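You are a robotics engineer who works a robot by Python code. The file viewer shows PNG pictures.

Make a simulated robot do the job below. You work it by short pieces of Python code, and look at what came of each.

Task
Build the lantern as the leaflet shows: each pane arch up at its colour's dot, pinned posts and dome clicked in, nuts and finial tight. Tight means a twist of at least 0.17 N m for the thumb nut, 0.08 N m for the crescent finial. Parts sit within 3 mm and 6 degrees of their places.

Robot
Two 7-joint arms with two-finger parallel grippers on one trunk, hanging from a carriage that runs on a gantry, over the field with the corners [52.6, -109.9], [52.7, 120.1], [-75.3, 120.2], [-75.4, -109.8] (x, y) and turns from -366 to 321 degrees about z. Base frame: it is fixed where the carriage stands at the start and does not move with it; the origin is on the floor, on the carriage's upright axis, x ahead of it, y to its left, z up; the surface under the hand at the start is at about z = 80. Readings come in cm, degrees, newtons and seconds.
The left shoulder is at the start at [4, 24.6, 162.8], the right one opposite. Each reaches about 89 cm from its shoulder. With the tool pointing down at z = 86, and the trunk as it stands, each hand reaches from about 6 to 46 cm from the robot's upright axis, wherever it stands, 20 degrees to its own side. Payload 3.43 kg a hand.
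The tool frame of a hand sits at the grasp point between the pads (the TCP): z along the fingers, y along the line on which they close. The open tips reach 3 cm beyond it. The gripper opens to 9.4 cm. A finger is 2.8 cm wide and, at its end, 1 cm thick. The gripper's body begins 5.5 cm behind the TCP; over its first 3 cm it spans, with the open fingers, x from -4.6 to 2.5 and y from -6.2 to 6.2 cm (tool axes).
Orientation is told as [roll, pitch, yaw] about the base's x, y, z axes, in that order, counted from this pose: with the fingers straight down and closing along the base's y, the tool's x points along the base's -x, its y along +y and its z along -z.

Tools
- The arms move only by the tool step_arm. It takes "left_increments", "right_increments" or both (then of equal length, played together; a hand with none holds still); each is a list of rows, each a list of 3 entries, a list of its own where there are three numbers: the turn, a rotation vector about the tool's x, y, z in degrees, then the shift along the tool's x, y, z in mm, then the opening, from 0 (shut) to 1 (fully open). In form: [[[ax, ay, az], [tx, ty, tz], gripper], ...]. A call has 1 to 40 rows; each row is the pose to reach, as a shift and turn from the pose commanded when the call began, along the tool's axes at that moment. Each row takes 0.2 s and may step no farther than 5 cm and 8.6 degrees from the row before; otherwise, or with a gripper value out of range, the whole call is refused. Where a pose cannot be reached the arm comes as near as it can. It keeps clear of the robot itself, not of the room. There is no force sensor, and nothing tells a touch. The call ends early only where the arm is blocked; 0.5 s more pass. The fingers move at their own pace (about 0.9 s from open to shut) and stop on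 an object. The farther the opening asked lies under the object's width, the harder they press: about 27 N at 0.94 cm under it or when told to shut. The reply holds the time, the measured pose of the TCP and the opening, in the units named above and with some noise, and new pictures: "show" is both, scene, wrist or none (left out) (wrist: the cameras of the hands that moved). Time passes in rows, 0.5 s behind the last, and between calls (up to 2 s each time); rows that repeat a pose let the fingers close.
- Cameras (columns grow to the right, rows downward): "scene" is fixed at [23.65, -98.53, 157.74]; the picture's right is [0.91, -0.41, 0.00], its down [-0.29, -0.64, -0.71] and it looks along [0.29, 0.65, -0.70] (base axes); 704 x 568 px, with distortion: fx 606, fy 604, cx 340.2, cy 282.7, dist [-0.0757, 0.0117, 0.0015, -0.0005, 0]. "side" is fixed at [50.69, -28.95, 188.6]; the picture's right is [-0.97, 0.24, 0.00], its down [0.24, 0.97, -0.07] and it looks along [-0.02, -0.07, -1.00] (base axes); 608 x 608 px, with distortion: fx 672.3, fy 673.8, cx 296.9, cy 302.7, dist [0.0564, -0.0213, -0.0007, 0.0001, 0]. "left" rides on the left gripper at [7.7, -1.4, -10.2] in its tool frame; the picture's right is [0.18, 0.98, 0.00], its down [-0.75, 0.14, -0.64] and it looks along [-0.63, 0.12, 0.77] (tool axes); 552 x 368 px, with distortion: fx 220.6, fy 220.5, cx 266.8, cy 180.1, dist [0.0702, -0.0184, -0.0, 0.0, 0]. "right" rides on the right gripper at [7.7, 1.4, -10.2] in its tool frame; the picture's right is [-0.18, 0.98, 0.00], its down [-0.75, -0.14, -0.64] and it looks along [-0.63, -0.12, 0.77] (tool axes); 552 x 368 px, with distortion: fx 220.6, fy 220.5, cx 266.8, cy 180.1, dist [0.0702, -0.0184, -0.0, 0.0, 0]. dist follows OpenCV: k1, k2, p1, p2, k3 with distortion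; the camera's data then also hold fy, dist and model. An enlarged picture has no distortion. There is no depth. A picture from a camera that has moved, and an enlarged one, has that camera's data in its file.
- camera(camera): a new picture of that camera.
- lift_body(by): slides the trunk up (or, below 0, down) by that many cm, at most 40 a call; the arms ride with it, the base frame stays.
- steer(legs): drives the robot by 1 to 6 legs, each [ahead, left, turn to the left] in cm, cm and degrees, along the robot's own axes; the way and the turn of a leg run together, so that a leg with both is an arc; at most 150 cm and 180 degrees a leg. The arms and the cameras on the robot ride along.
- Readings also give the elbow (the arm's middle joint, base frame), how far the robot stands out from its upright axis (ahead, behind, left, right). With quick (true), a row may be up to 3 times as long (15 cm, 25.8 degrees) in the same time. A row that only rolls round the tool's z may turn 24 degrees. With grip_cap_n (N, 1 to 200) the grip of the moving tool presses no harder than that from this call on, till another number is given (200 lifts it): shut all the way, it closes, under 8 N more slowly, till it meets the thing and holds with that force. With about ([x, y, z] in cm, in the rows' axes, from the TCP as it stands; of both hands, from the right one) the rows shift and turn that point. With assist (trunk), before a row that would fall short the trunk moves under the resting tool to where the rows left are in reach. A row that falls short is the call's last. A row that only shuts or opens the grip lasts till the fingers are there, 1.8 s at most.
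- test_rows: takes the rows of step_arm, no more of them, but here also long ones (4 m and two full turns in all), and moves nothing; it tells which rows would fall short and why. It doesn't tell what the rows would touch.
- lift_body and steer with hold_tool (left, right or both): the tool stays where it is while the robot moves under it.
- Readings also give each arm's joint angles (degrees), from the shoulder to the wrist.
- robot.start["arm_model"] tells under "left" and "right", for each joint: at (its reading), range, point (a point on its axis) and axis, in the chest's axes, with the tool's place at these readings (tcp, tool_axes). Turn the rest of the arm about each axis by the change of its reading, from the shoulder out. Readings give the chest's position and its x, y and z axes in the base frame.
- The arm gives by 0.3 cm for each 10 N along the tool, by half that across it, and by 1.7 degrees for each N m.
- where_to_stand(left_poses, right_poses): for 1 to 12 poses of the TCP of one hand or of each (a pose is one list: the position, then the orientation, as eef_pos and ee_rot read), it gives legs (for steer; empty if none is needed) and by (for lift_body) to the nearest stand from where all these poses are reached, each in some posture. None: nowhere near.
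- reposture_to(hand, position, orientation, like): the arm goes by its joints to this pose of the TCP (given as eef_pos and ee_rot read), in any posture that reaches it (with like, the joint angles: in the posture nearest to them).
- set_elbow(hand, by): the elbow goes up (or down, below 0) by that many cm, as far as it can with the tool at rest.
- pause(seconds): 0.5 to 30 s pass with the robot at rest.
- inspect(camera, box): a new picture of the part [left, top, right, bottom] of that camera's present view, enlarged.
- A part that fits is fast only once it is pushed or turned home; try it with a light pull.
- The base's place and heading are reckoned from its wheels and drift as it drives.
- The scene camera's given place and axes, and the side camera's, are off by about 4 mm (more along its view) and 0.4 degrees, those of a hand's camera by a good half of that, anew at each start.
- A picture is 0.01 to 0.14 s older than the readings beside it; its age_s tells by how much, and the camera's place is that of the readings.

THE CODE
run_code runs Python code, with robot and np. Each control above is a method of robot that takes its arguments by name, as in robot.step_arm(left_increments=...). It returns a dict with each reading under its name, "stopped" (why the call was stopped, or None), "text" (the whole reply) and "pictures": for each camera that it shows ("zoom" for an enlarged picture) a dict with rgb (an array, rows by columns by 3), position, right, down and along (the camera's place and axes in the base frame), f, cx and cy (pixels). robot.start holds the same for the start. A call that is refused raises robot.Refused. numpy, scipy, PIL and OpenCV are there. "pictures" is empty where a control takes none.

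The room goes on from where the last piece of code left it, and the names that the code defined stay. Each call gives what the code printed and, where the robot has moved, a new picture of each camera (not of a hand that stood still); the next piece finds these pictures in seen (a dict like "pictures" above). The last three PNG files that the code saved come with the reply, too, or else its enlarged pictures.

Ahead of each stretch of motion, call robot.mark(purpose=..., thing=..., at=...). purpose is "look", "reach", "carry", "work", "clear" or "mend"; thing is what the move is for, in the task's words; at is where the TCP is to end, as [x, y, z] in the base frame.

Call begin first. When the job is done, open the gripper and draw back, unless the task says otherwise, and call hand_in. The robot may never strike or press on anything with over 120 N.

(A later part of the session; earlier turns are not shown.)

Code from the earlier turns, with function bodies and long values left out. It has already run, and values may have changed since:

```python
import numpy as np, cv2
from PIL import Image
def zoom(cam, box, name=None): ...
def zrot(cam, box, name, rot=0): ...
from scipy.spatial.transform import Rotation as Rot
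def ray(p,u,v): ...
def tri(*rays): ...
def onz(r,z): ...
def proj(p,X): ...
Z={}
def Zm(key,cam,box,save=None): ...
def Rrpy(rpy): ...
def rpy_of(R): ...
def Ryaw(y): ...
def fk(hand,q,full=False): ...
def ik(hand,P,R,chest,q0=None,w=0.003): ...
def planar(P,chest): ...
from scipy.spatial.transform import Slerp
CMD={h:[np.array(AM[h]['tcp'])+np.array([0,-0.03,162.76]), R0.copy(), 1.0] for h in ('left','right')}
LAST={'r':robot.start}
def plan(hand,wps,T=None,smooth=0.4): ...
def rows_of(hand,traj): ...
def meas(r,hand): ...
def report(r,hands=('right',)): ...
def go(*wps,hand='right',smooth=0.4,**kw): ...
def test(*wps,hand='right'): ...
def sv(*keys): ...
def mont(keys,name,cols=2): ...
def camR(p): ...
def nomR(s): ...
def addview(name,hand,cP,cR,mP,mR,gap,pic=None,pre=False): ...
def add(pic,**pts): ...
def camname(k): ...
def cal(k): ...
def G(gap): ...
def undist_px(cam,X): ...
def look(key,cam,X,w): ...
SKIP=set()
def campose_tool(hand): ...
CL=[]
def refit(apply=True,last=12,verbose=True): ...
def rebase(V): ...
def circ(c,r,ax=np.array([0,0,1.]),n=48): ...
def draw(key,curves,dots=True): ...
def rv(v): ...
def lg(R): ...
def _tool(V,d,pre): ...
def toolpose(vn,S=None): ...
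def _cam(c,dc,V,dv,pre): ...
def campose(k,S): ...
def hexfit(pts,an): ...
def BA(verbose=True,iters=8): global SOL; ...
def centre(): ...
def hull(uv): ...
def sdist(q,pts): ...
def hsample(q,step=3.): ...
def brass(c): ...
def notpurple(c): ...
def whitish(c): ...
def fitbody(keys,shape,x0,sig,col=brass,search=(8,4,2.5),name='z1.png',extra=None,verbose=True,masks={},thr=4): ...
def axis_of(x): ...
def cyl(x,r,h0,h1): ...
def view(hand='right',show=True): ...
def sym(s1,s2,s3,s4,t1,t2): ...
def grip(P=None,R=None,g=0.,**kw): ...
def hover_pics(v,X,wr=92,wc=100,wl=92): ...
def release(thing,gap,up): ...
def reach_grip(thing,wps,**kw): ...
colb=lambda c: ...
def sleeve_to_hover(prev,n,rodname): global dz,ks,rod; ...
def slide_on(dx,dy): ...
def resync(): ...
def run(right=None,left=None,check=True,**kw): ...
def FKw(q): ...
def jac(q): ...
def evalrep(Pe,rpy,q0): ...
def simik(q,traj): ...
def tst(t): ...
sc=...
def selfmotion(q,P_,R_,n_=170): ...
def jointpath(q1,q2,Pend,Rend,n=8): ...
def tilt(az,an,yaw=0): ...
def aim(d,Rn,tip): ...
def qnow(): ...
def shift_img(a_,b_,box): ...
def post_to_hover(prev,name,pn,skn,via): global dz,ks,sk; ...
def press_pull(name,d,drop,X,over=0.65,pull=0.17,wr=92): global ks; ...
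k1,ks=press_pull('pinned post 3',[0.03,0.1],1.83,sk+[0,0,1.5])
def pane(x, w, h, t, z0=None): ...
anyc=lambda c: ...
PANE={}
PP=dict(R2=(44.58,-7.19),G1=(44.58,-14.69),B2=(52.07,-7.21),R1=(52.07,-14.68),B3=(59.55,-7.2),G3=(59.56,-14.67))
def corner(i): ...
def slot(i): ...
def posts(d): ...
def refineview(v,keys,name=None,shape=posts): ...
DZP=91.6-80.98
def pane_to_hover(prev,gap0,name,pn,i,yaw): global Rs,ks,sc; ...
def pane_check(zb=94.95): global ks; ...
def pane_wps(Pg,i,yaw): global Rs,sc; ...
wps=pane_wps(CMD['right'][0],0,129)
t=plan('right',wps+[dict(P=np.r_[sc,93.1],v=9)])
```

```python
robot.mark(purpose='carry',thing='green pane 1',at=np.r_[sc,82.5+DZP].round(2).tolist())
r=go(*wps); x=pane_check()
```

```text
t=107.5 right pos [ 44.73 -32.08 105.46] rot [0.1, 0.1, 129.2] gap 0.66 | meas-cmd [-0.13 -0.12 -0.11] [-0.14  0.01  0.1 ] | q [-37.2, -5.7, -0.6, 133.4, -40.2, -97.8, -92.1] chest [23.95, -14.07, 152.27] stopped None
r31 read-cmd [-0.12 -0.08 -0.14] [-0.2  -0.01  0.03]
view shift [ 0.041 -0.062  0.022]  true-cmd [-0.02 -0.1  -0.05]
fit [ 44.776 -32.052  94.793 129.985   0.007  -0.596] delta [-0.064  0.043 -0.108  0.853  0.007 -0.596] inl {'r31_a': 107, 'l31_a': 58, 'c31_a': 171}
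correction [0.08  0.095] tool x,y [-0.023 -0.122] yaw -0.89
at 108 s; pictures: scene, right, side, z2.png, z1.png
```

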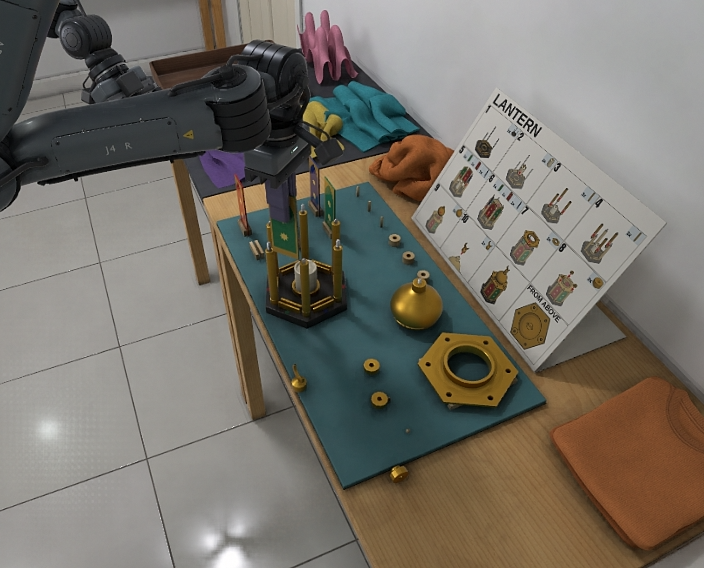

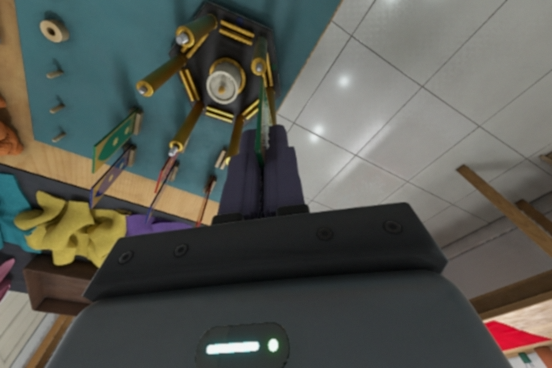

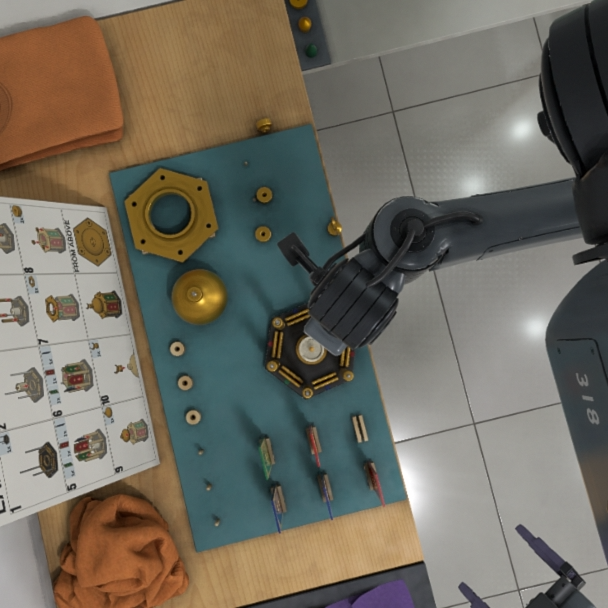

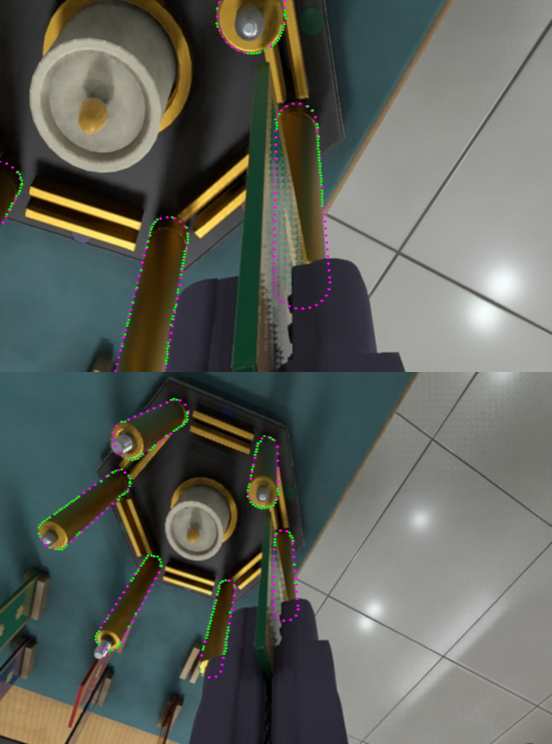

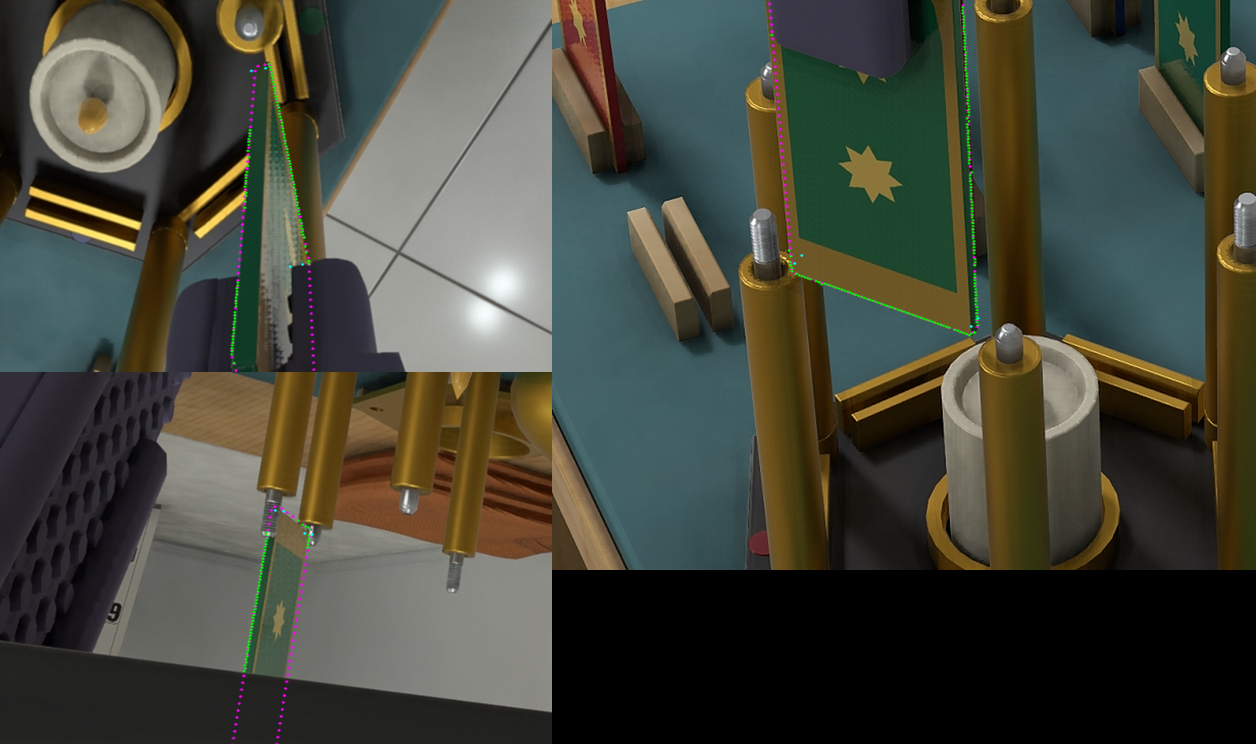

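```python
P=CMD['right'][0]+[0.08,0.09,0]; Rn=rv([0,0,-0.4])@CMD['right'][1]
r=go(dict(P=P+[0,0,-0.1],R=Rn,t=0.3),dict(P=P+[0,0,-1.4],v=2.5),dict(P=P+[0,0,-10.3],v=9),dict(P=P+[0,0,-11.55],v=2.2)); v=view()
ks=hover_pics(v,np.r_[sc,84],wr=110); mont(ks[:2],'z1.png'); Image.fromarray(Z[ks[2]]['rgb']).save('z2.png')
```

```text
t=110.6 right pos [ 45.08 -31.88  93.97] rot [0.1, 0.1, 128.7] gap 0.66 | meas-cmd [ 0.14 -0.01 -0.05] [-0.14  0.02  0.  ] | q [-28.8, 16.9, -15.5, 113.0, -35.3, -78.6, -71.9] chest [23.94, -14.07, 152.27] stopped None
r32 read-cmd [ 0.   -0.03 -0.03] [-0.2  -0.01 -0.03]
z1.png tile 552 372
at 111 s; pictures: scene, right, side, z1.png, z2.png
```

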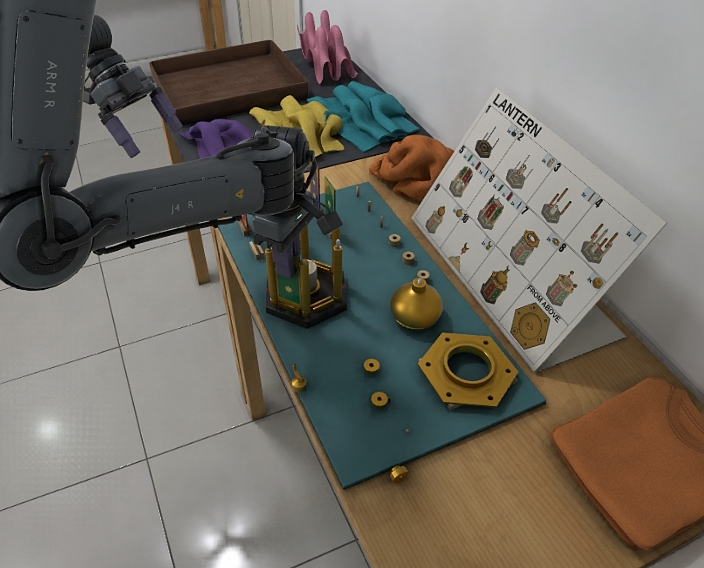

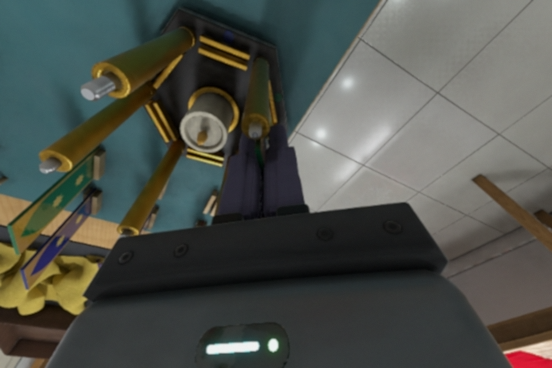

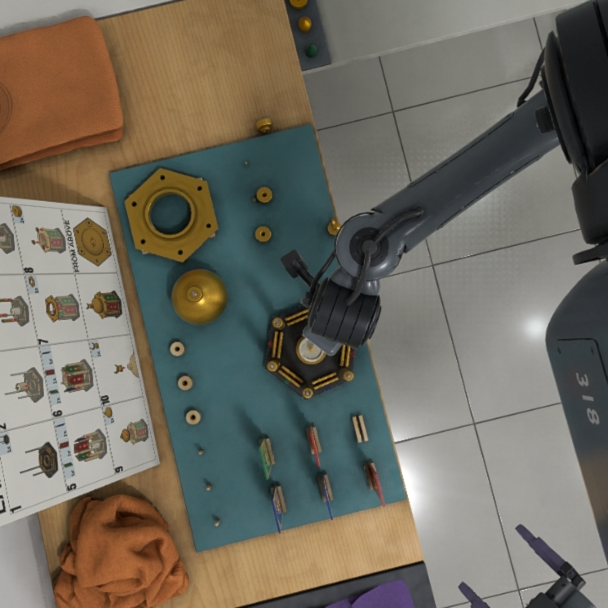

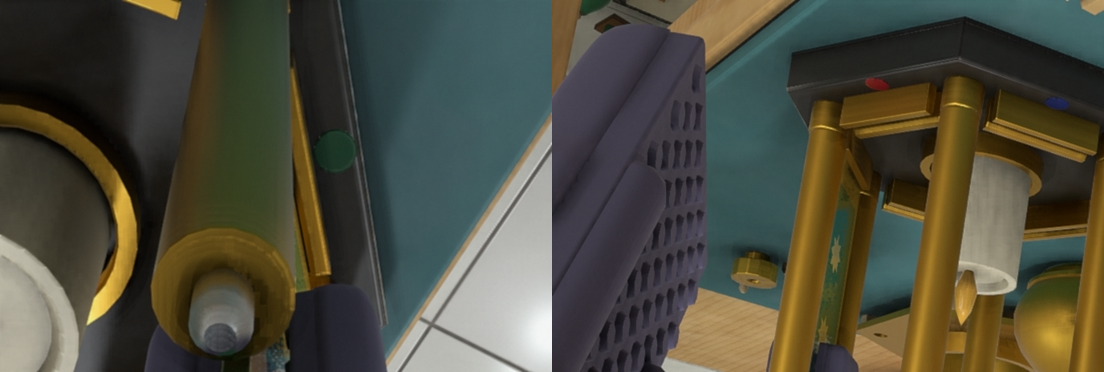

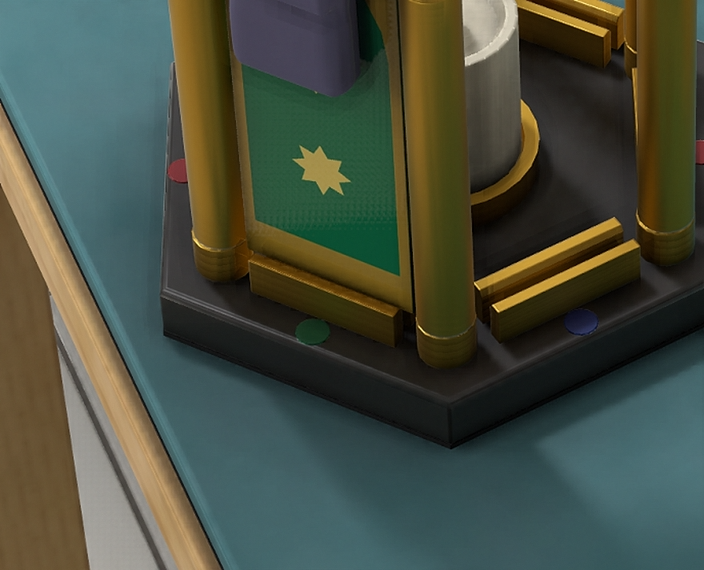

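```python
P=CMD['right'][0]
r=go(dict(P=P+[0,0,-0.88],v=2.2)); v=view()
assert r['right_eef_pos'][2]-CMD['right'][0][2]<0.25
look('tmp','scene',np.r_[sc,85],100); Image.fromarray(Z['tmp']['rgb']).save('z3.png')
def pane_to_hover(prev,gap0,name,pn,i,yaw):
    release(prev,gap0,8); P,R,_=CMD['right']; Pg=np.r_[PP[pn],91.65]; Rg=Ryaw(90)
    wps=[dict(P=np.r_[P[:2],100.8],v=16),dict(P=np.r_[Pg[:2],100.],R=Rg,g=G(2.4)),dict(P=np.r_[Pg[:2],96.5],v=14),dict(P=Pg,v=10)]
    qs=simik(qnow(),plan('right',wps)); print('pick q',qs[-1].round(0)); assert np.abs(qs[:,4]).max()<65
    r=reach_grip(name,wps); v=view(); assert 0.5<r['right_finger_gap']<0.8
    wps=pane_wps(Pg,i,yaw); robot.mark(purpose='carry',thing=name,at=np.r_[sc,82.5+DZP].round(2).tolist())
    qs=simik(qnow(),plan('right',wps)); print('hover q',qs[-1].round(0)); assert np.abs(qs[:,4]).max()<70
    r=go(*wps); return pane_check()
x=pane_to_hover('green pane 1',2.2,'red pane 1','R2',5,69)
```

```text
t=111.6 right pos [ 44.86 -31.86  93.23] rot [0.1, 0.1, 128.7] gap 0.66 | meas-cmd [-0.08  0.01  0.09] [-0.14  0.02  0.  ] | q [-27.9, 18.4, -17.4, 111.5, -34.0, -77.2, -71.2] chest [23.95, -14.07, 152.28] stopped None
r33 read-cmd [-0.08 -0.04  0.03] [-0.2  -0.01 -0.04]
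t=112.1 right pos [ 45.04 -31.98  93.09] rot [0.1, 0.1, 128.7] gap 2.15 | meas-cmd [ 0.1  -0.11 -0.05] [-0.14  0.02  0.  ] | q [-27.9, 18.1, -17.0, 111.4, -34.2, -77.2, -71.3] chest [23.95, -14.07, 152.27] stopped None
pick q [ -0.   5. -61.  88. -18. -83. -11.]
t=116.2 right pos [44.67 -7.18 91.51] rot [-0.2, 0.1, 89.8] gap 0.65 | meas-cmd [ 0.09  0.01 -0.14] [-0.1 -0.2 -0.2] | q [-0.1, 5.2, -61.2, 87.4, -16.9, -82.5, -11.6] chest [23.95, -14.07, 152.27] stopped None
r34 read-cmd [ 0.01 -0.04 -0.06] [-0.13 -0.17 -0.22]
hover q [-30.  16. -27. 132.  -9. -98. -29.]
t=121.6 right pos [ 44.07 -26.65 105.48] rot [-0.1, 0.0, 69.3] gap 0.65 | meas-cmd [ 0.06  0.01 -0.09] [-0.04 -0.09  0.2 ] | q [74.8, 23.4, -125.2, 129.6, -65.2, -36.5, 123.4] chest [24.0, -13.94, 152.36] stopped None
r35 read-cmd [ 0.07 -0.   -0.05] [-0.12 -0.08  0.15]
view shift [-0.034 -0.134  0.06 ]  true-cmd [ 0.   -0.14  0.04]
fit [ 44.099 -26.648  94.827  69.776  -0.11   -0.274] delta [ 0.074  0.173 -0.159  0.532 -0.11  -0.274] inl {'r35_a': 105, 'l35_a': 146, 'c35_a': 195}
correction [-0.091 -0.015] tool x,y [0.047 0.079] yaw -0.68
at 122 s; pictures: scene, right, side, z3.png, z2.png, z1.png
```

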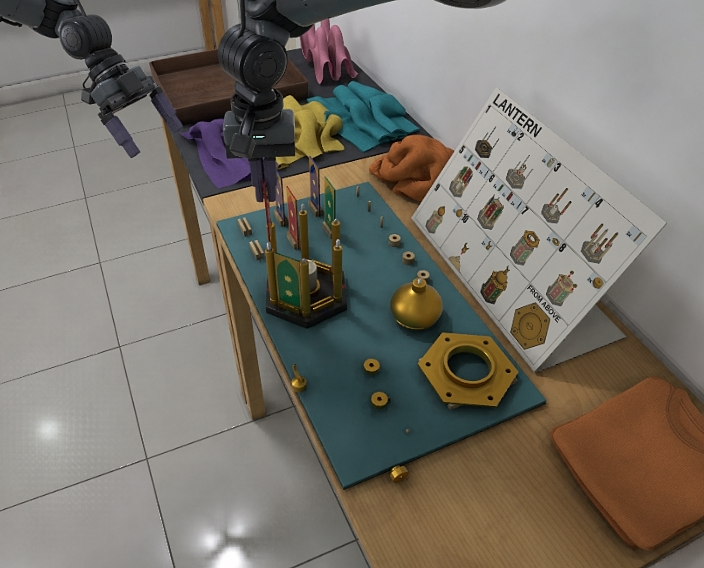

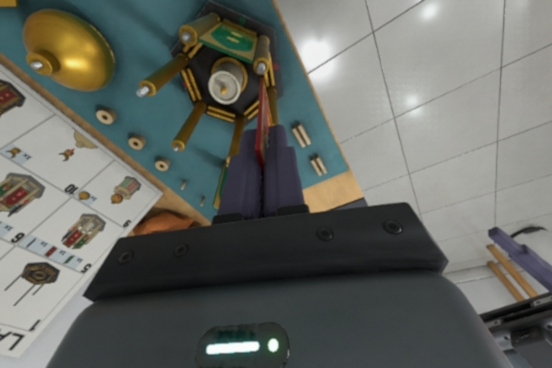

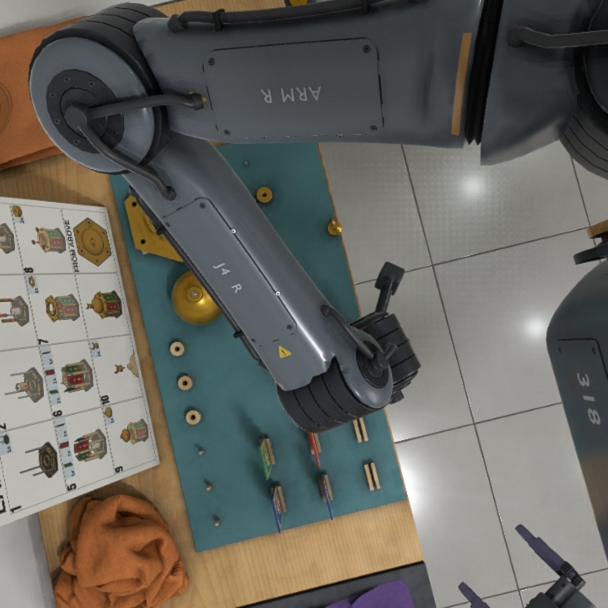

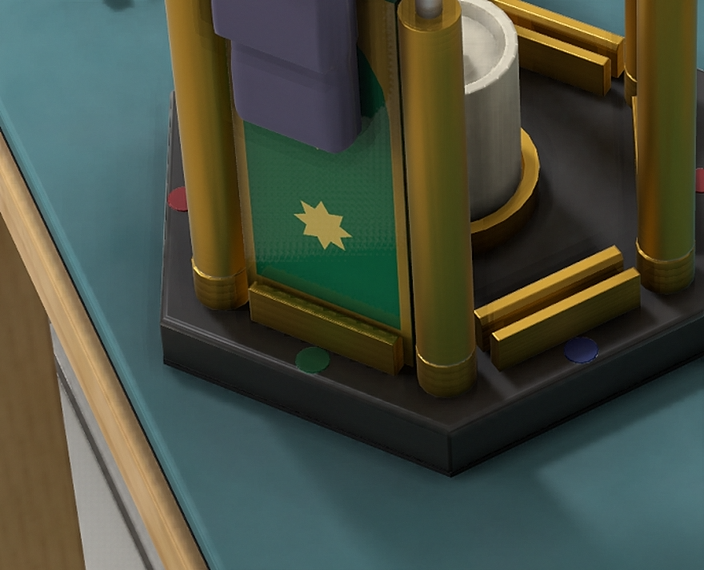

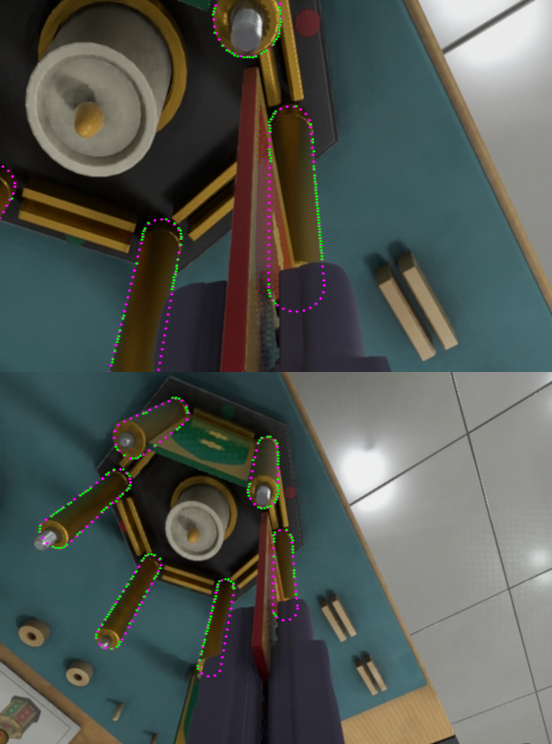

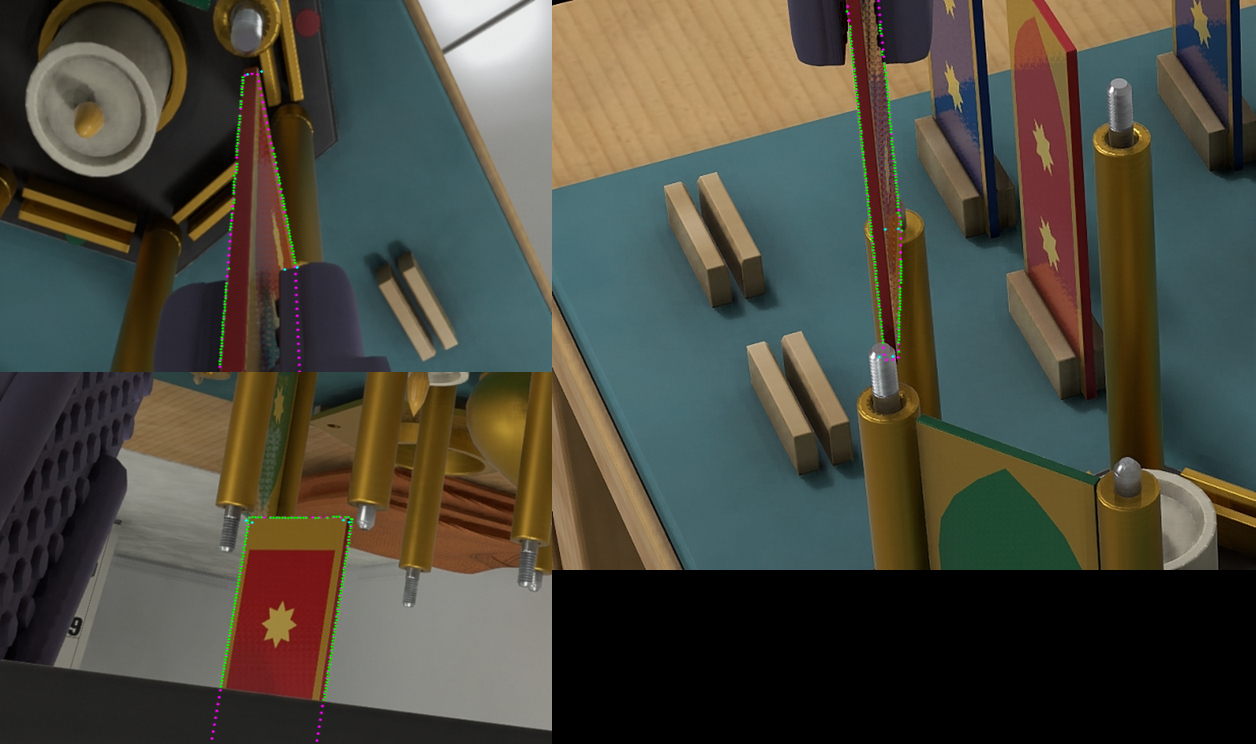

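```python
def pane_down(d,dyaw=0.,zb=94.87):
    P=CMD['right'][0]+np.r_[d,0]; Rn=rv([0,0,dyaw])@CMD['right'][1]; D=zb-82.5
    r=go(dict(P=P+[0,0,-0.1],R=Rn,t=0.3),dict(P=P+[0,0,-1.4],v=2.5),dict(P=P+[0,0,-D+2.1],v=9),dict(P=P+[0,0,-D+0.75],v=2.2)); v=view()
    ez=CL[-1][3][2]-CMD['right'][0][2]
    if ez>0.17:
        ks=hover_pics(v,np.r_[sc,84],wr=110); mont(ks[:2],'z1.png'); Image.fromarray(Z[ks[2]]['rgb']).save('z2.png'); raise RuntimeError('resistance')
    r=go(dict(P=P+[0,0,-D-0.03],v=2.2)); v=view()
    ks=hover_pics(v,np.r_[sc,85],wr=130,wl=110); mont(ks[:2],'z1.png'); Image.fromarray(Z[ks[2]]['rgb']).save('z2.png')
    assert CL[-1][3][2]-CMD['right'][0][2]<0.25
pane_down([-0.09,-0.01],-0.3,94.87)
print(LAST['r']['right_elbow'])
save=list(CMD['right']); q=qnow()
for pn,i,yaw in (('B2',4,189),('B3',1,189),('R1',2,69),('G3',3,129)):
    P=CMD['right'][0]; Pg=np.r_[PP[pn],91.65]
    t=plan('right',[dict(P=np.r_[P[:2],100.8],v=16),dict(P=np.r_[Pg[:2],100.],R=Ryaw(90)),dict(P=Pg,v=10)]); qs=simik(q,t); CMD['right']=list(t[-1])
    t=plan('right',pane_wps(Pg,i,yaw)+[dict(P=np.r_[sc,93.1])]); q2=simik(qs[-1],t); CMD['right']=list(t[-1]); q=q2[-1]
    al=np.vstack([qs,q2]); print(pn,'pick',qs[-1].round(0),'min',al.min(0).round(0),'max',al.max(0).round(0))
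CMD['right']=save
```

```text
t=125.0 right pos [ 43.98 -26.68  93.78] rot [0.0, 0.1, 68.9] gap 0.65 | meas-cmd [ 0.06 -0.01 -0.17] [-0.09  0.04  0.1 ] | q [58.1, 26.1, -124.4, 109.7, -50.6, -42.5, 98.7] chest [24.03, -14.07, 152.25] stopped None
r36 read-cmd [-0.01  0.   -0.1 ] [-0.21  0.03  0.04]
t=125.9 right pos [ 43.87 -26.7   93.19] rot [-0.1, 0.0, 68.9] gap 0.65 | meas-cmd [-0.05 -0.03  0.02] [-0.04 -0.09  0.1 ] | q [57.4, 25.9, -124.7, 108.6, -49.3, -42.4, 97.5] chest [24.03, -14.07, 152.26] stopped None
r37 read-cmd [-0.06 -0.04  0.01] [-0.08 -0.04 -0.02]
z1.png tile 552 372
[53.86, -50.8, 133.71]
B2 pick [  57.   -7. -119.   73.  -57.  -24.   82.] min [  57.   -7. -136.   73.  -69.  -43.  -12.] max [  86.   27. -113.  126.  -43.  -17.  111.]
B3 pick [  57.   -7. -113.   60.  -58.  -20.   69.] min [  57.   -7. -136.   60.  -71.  -33.  -34.] max [  85.   40. -108.  130.  -39.  -14.   77.]
R1 pick [  53.    9. -111.   84.  -59.  -34.   73.] min [  51.    9. -133.   84.  -84.  -36.  -33.] max [ 75.  41. -98. 122. -40. -29. 105.]
G3 pick [  54.    7. -105.   73.  -60.  -28.   62.] min [  51.    7. -110.   73.  -81.  -36.   26.] max [ 68.  39. -99. 119. -56. -25.  87.]
at 126 s; pictures: scene, right, side, z1.png, z2.png
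```

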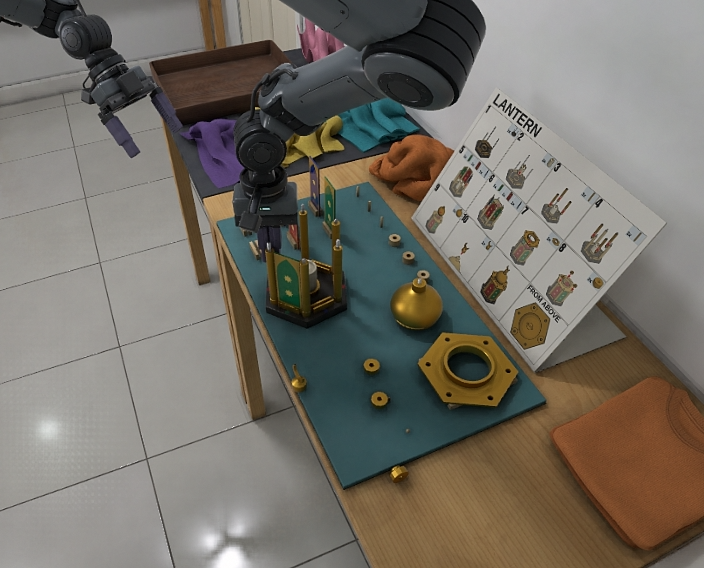

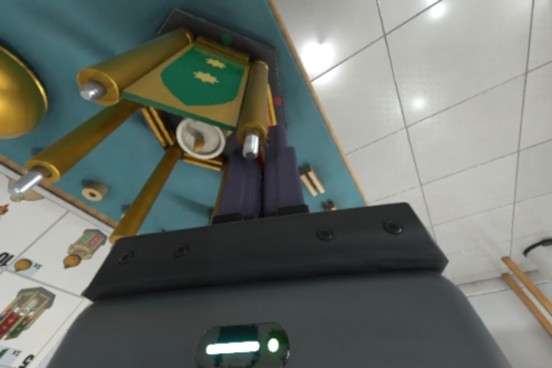

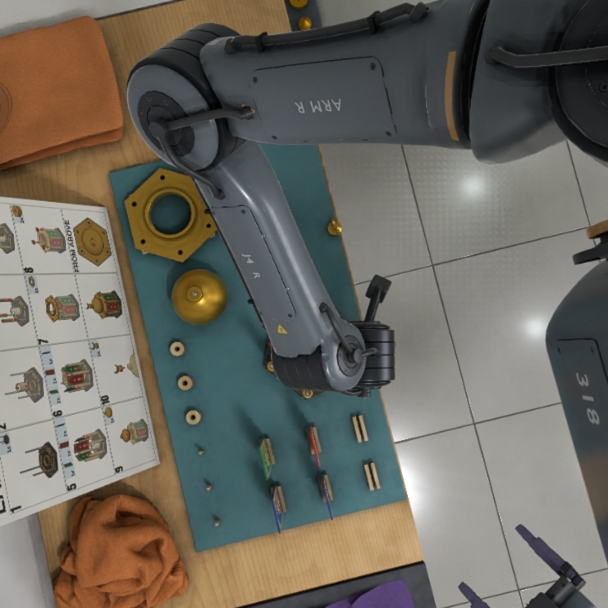

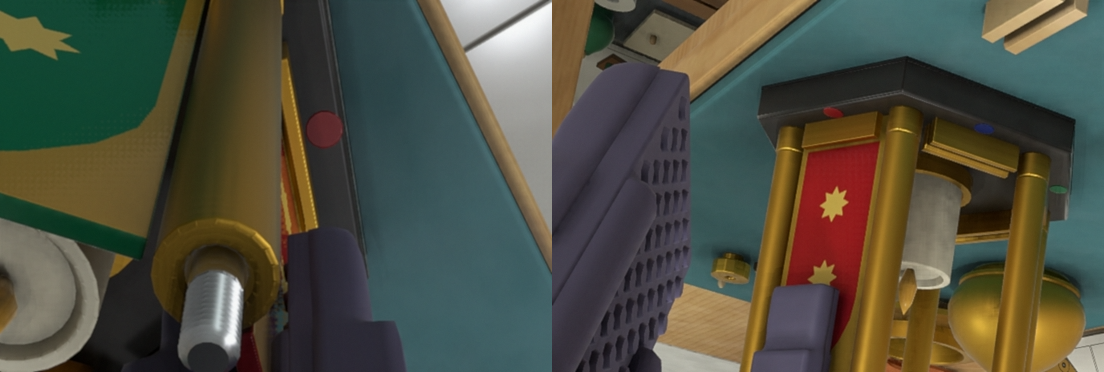

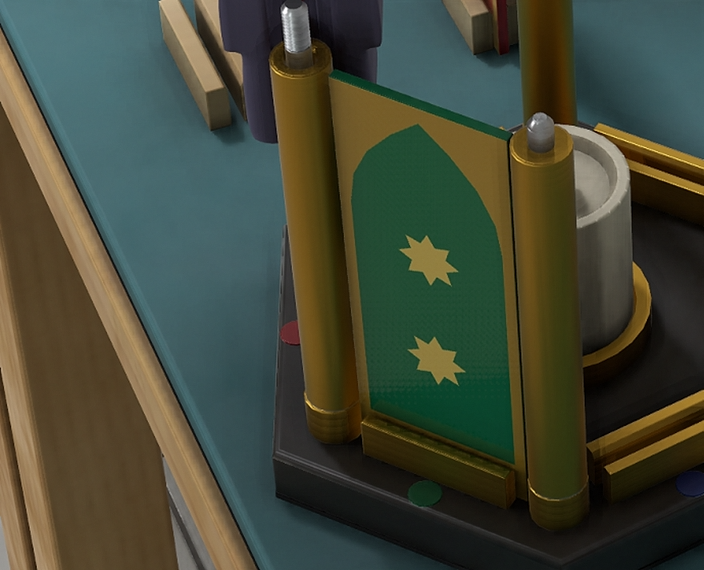

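```python
def pane_to_hover(prev,gap0,name,pn,i,yaw):
    P,R,_=CMD['right']; Pg=np.r_[PP[pn],91.65]; Rg=Ryaw(90)
    w1=[dict(P=np.r_[P[:2],100.8],v=16),dict(P=np.r_[Pg[:2],100.],R=Rg,g=G(2.4)),dict(P=np.r_[Pg[:2],96.5],v=14),dict(P=Pg,v=10)]
    w2=pane_wps(Pg,i,yaw); tx=tst(plan('right',w1+w2+[dict(P=np.r_[sc,93.1])]))
    if 'fall short' in tx: raise RuntimeError(tx)
    release(prev,gap0,8)
    r=reach_grip(name,w1); v=view(); assert 0.5<r['right_finger_gap']<0.8
    robot.mark(purpose='carry',thing=name,at=np.r_[sc,82.5+DZP].round(2).tolist())
    r=go(*w2); return pane_check()
refit(verbose=False)
x=pane_to_hover('red pane 1',2.2,'blue pane 1','B2',4,189)
```

```text
t=126.7 right pos [ 43.95 -26.71  93.15] rot [-0.1, 0.0, 68.9] gap 2.14 | meas-cmd [ 0.05 -0.01  0.02] [ 0.06 -0.05  0.1 ] | q [57.3, 26.0, -124.8, 108.4, -48.9, -42.4, 97.2] chest [24.03, -14.07, 152.24] stopped None
t=130.4 right pos [52.03 -7.11 91.73] rot [0.1, 0.0, 89.9] gap 0.64 | meas-cmd [-0.04  0.1   0.08] [ 0.   0.1 -0.1] | q [57.6, -7.1, -119.4, 73.2, -57.3, -23.9, 82.2] chest [24.04, -14.07, 152.2] stopped None
r38 read-cmd [-0.05  0.08  0.12] [-0.07  0.11 -0.18]
t=134.8 right pos [ 48.24 -23.37 105.48] rot [-0.1, 0.3, -171.0] gap 0.64 | meas-cmd [ 0.07 -0.09 -0.09] [ 0.15 -0.28 -0.1 ] | q [83.6, 14.6, -129.6, 123.5, -56.9, -27.0, 4.2] chest [23.92, -14.07, 152.31] stopped None
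r39 read-cmd [ 0.03 -0.03 -0.01] [ 0.11 -0.22 -0.11]
view shift [ 0.08  -0.03   0.163]  true-cmd [ 0.1  -0.05  0.16]
fit [  48.254  -23.333   94.862 -170.373   -0.11     0.176] delta [-0.052 -0.022 -0.246  0.637 -0.11   0.176] inl {'r39_a': 132, 'l39_a': 122, 'c39_a': 147}
correction [-0.086  0.05 ] tool x,y [-0.077 -0.063] yaw -0.53
at 135 s; pictures: scene, right, side, z2.png, z1.png
```

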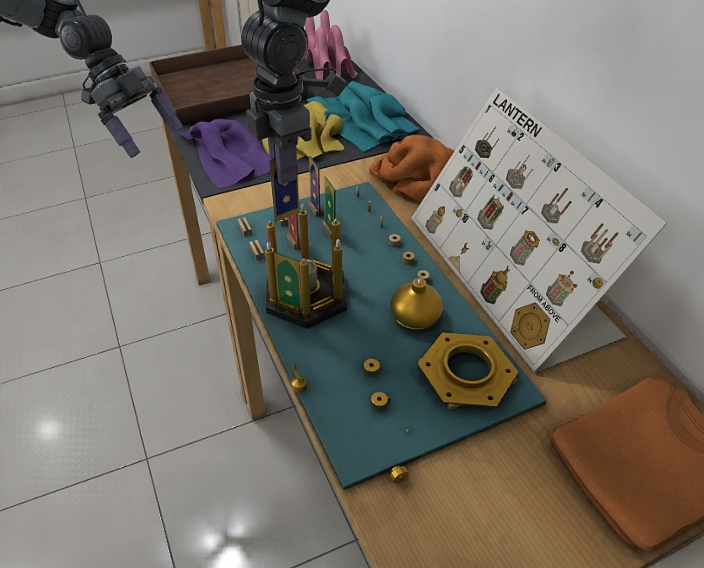

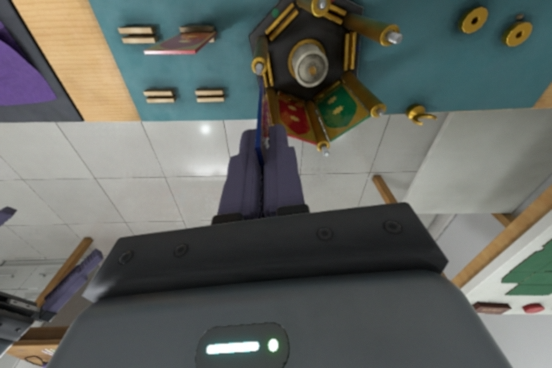

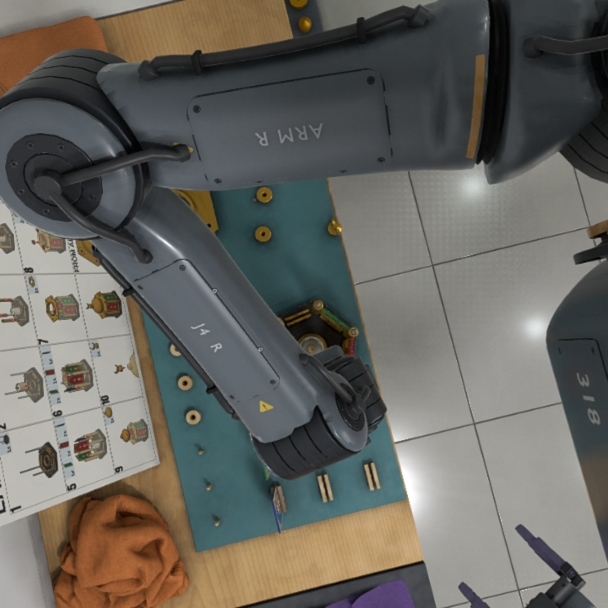

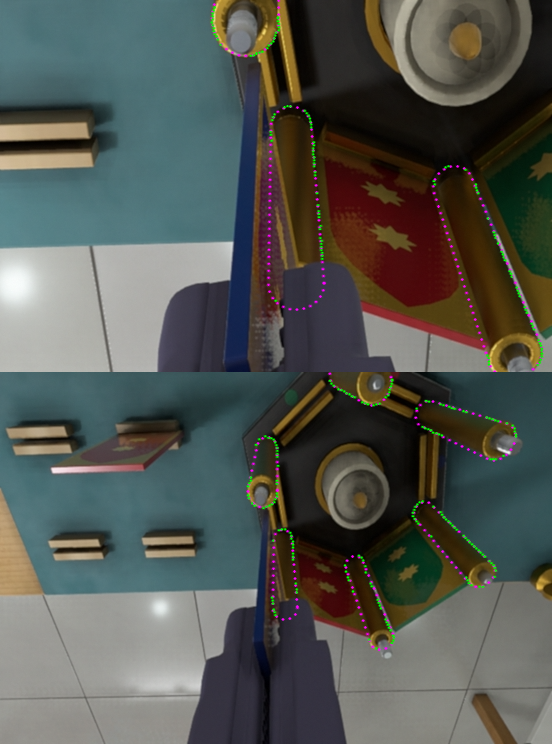

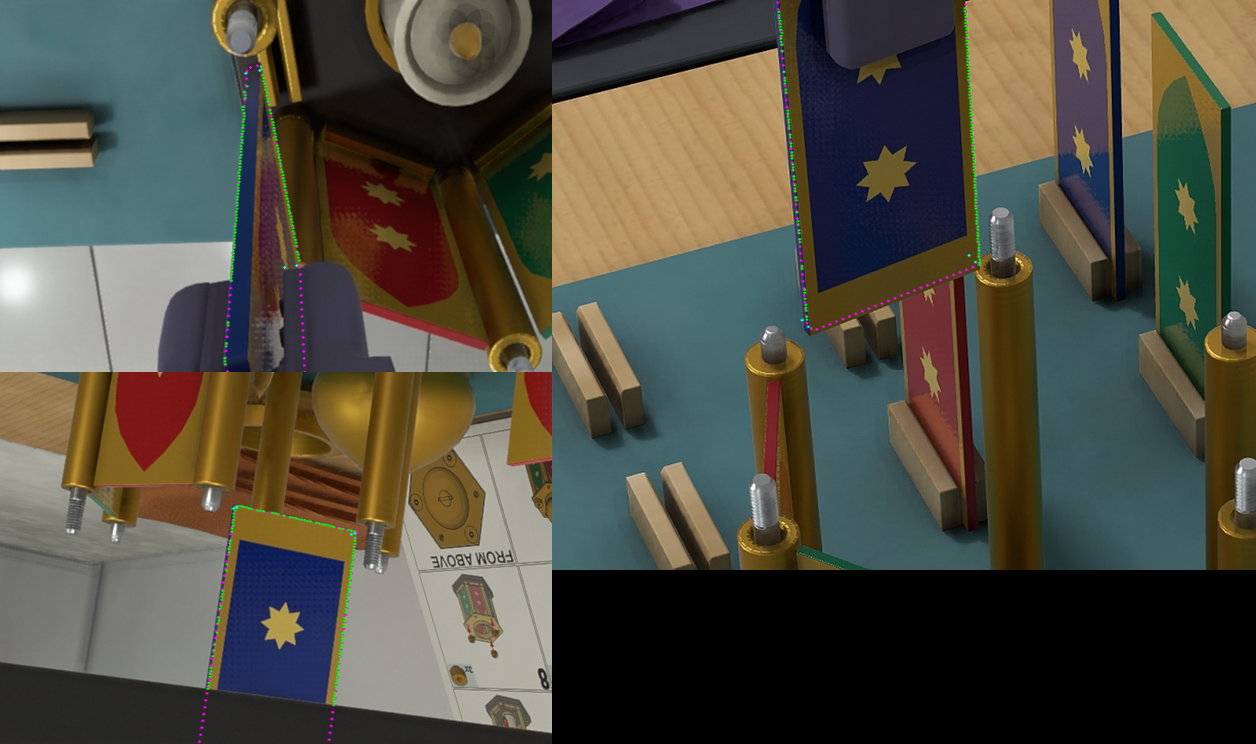

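```python
pane_down([-0.08,0.045],-0.3,94.88)
```

```text
t=138.0 right pos [ 48.05 -23.14  94.  ] rot [0.0, 0.3, -170.9] gap 0.64 | meas-cmd [-0.04  0.1   0.06] [ 0.05 -0.3   0.3 ] | q [64.0, 17.7, -126.9, 103.9, -50.3, -34.3, -16.8] chest [24.0, -14.0, 152.3] stopped None
r40 read-cmd [-0.06  0.05  0.04] [ 0.09 -0.28  0.29]
t=138.9 right pos [ 48.14 -23.13  93.43] rot [0.0, 0.3, -171.0] gap 0.64 | meas-cmd [0.05 0.11 0.27] [ 0.05 -0.3   0.2 ] | q [63.3, 17.5, -127.2, 102.6, -49.4, -34.2, -17.8] chest [24.01, -14.0, 152.3] stopped None
r41 read-cmd [0.08 0.03 0.22] [ 0.01 -0.25  0.21]
z1.png tile 552 372
at 139 s; pictures: scene, right, side, z1.png, z2.png
```

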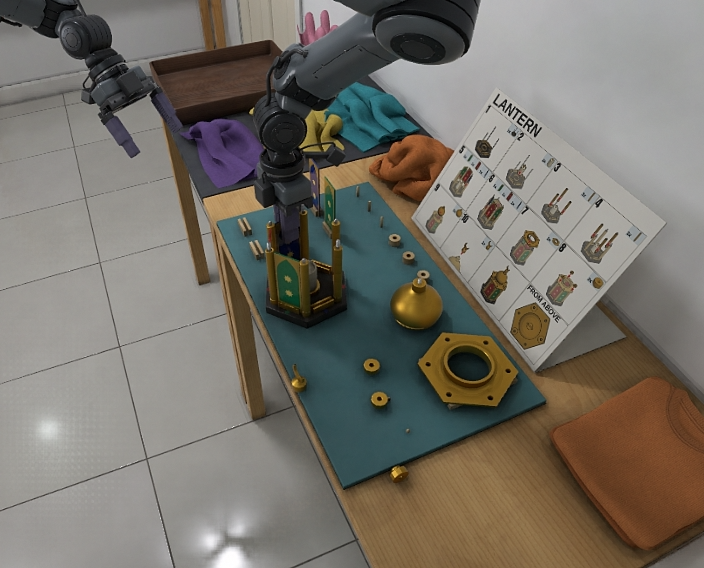

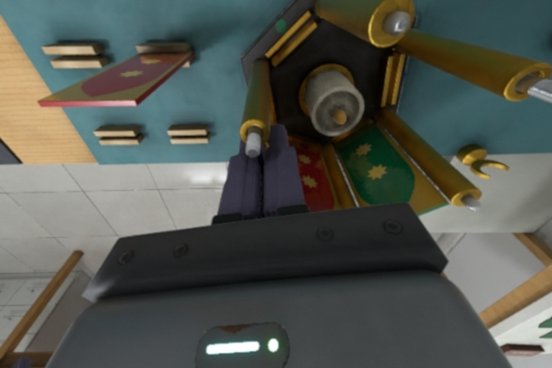

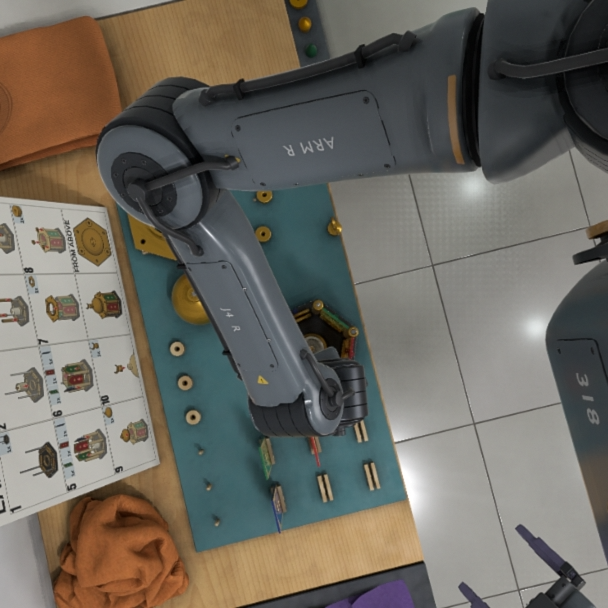

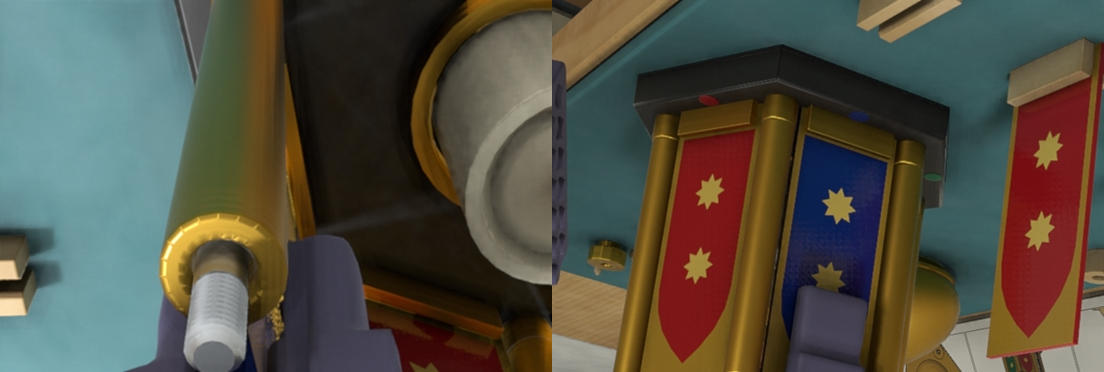

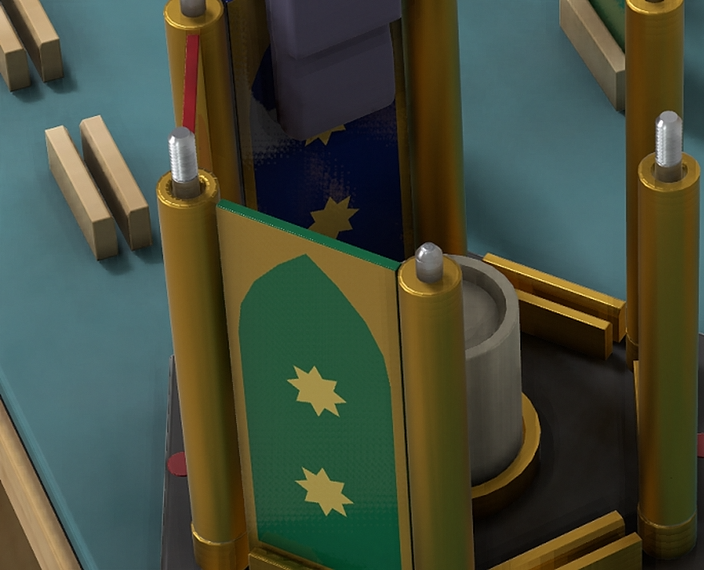

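```python
SKIP.add(CL[-1][0]); refit(verbose=False)
x=pane_to_hover('blue pane 1',2.2,'blue pane 2','B3',1,189)
```

```text
t=139.7 right pos [ 48.09 -23.2   93.15] rot [0.0, 0.0, -171.2] gap 2.14 | meas-cmd [ 0.01  0.04 -0.02] [0.   0.   0.02] | q [63.2, 17.5, -127.1, 102.4, -49.4, -34.1, -17.7] chest [24.0, -14.0, 152.29] stopped None
t=144.9 right pos [59.48 -7.24 91.54] rot [0.0, -0.2, 90.2] gap 0.65 | meas-cmd [-0.07 -0.04 -0.11] [0.2 0.  0.2] | q [52.3, -5.2, -104.0, 59.1, -60.9, -26.7, 61.9] chest [24.0, -14.0, 152.28] stopped None
r42 read-cmd [-0.11 -0.03 -0.05] [0.21 0.02 0.09]
t=149.2 right pos [ 49.89 -33.91 105.54] rot [-0.2, 0.1, -170.8] gap 0.65 | meas-cmd [ 0.03 -0.04 -0.03] [ 0.21 -0.07  0.1 ] | q [79.1, 41.9, -125.2, 127.2, -58.4, -31.1, -20.1] chest [24.0, -13.99, 152.35] stopped None
r43 read-cmd [ 0.08  0.02 -0.03] [ 0.15 -0.09  0.04]
view shift [0.112 0.002 0.061]  true-cmd [0.15 0.01 0.05]
fit [  50.007  -33.875   94.848 -169.348   -0.109    0.232] delta [-0.022 -0.044 -0.15   1.518 -0.109  0.232] inl {'r43_a': 121, 'l43_a': 117, 'c43_a': 215}
correction [-0.144  0.006] tool x,y [-0.141 -0.028] yaw -1.55
at 149 s; pictures: scene, right, side, z2.png, z1.png
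```

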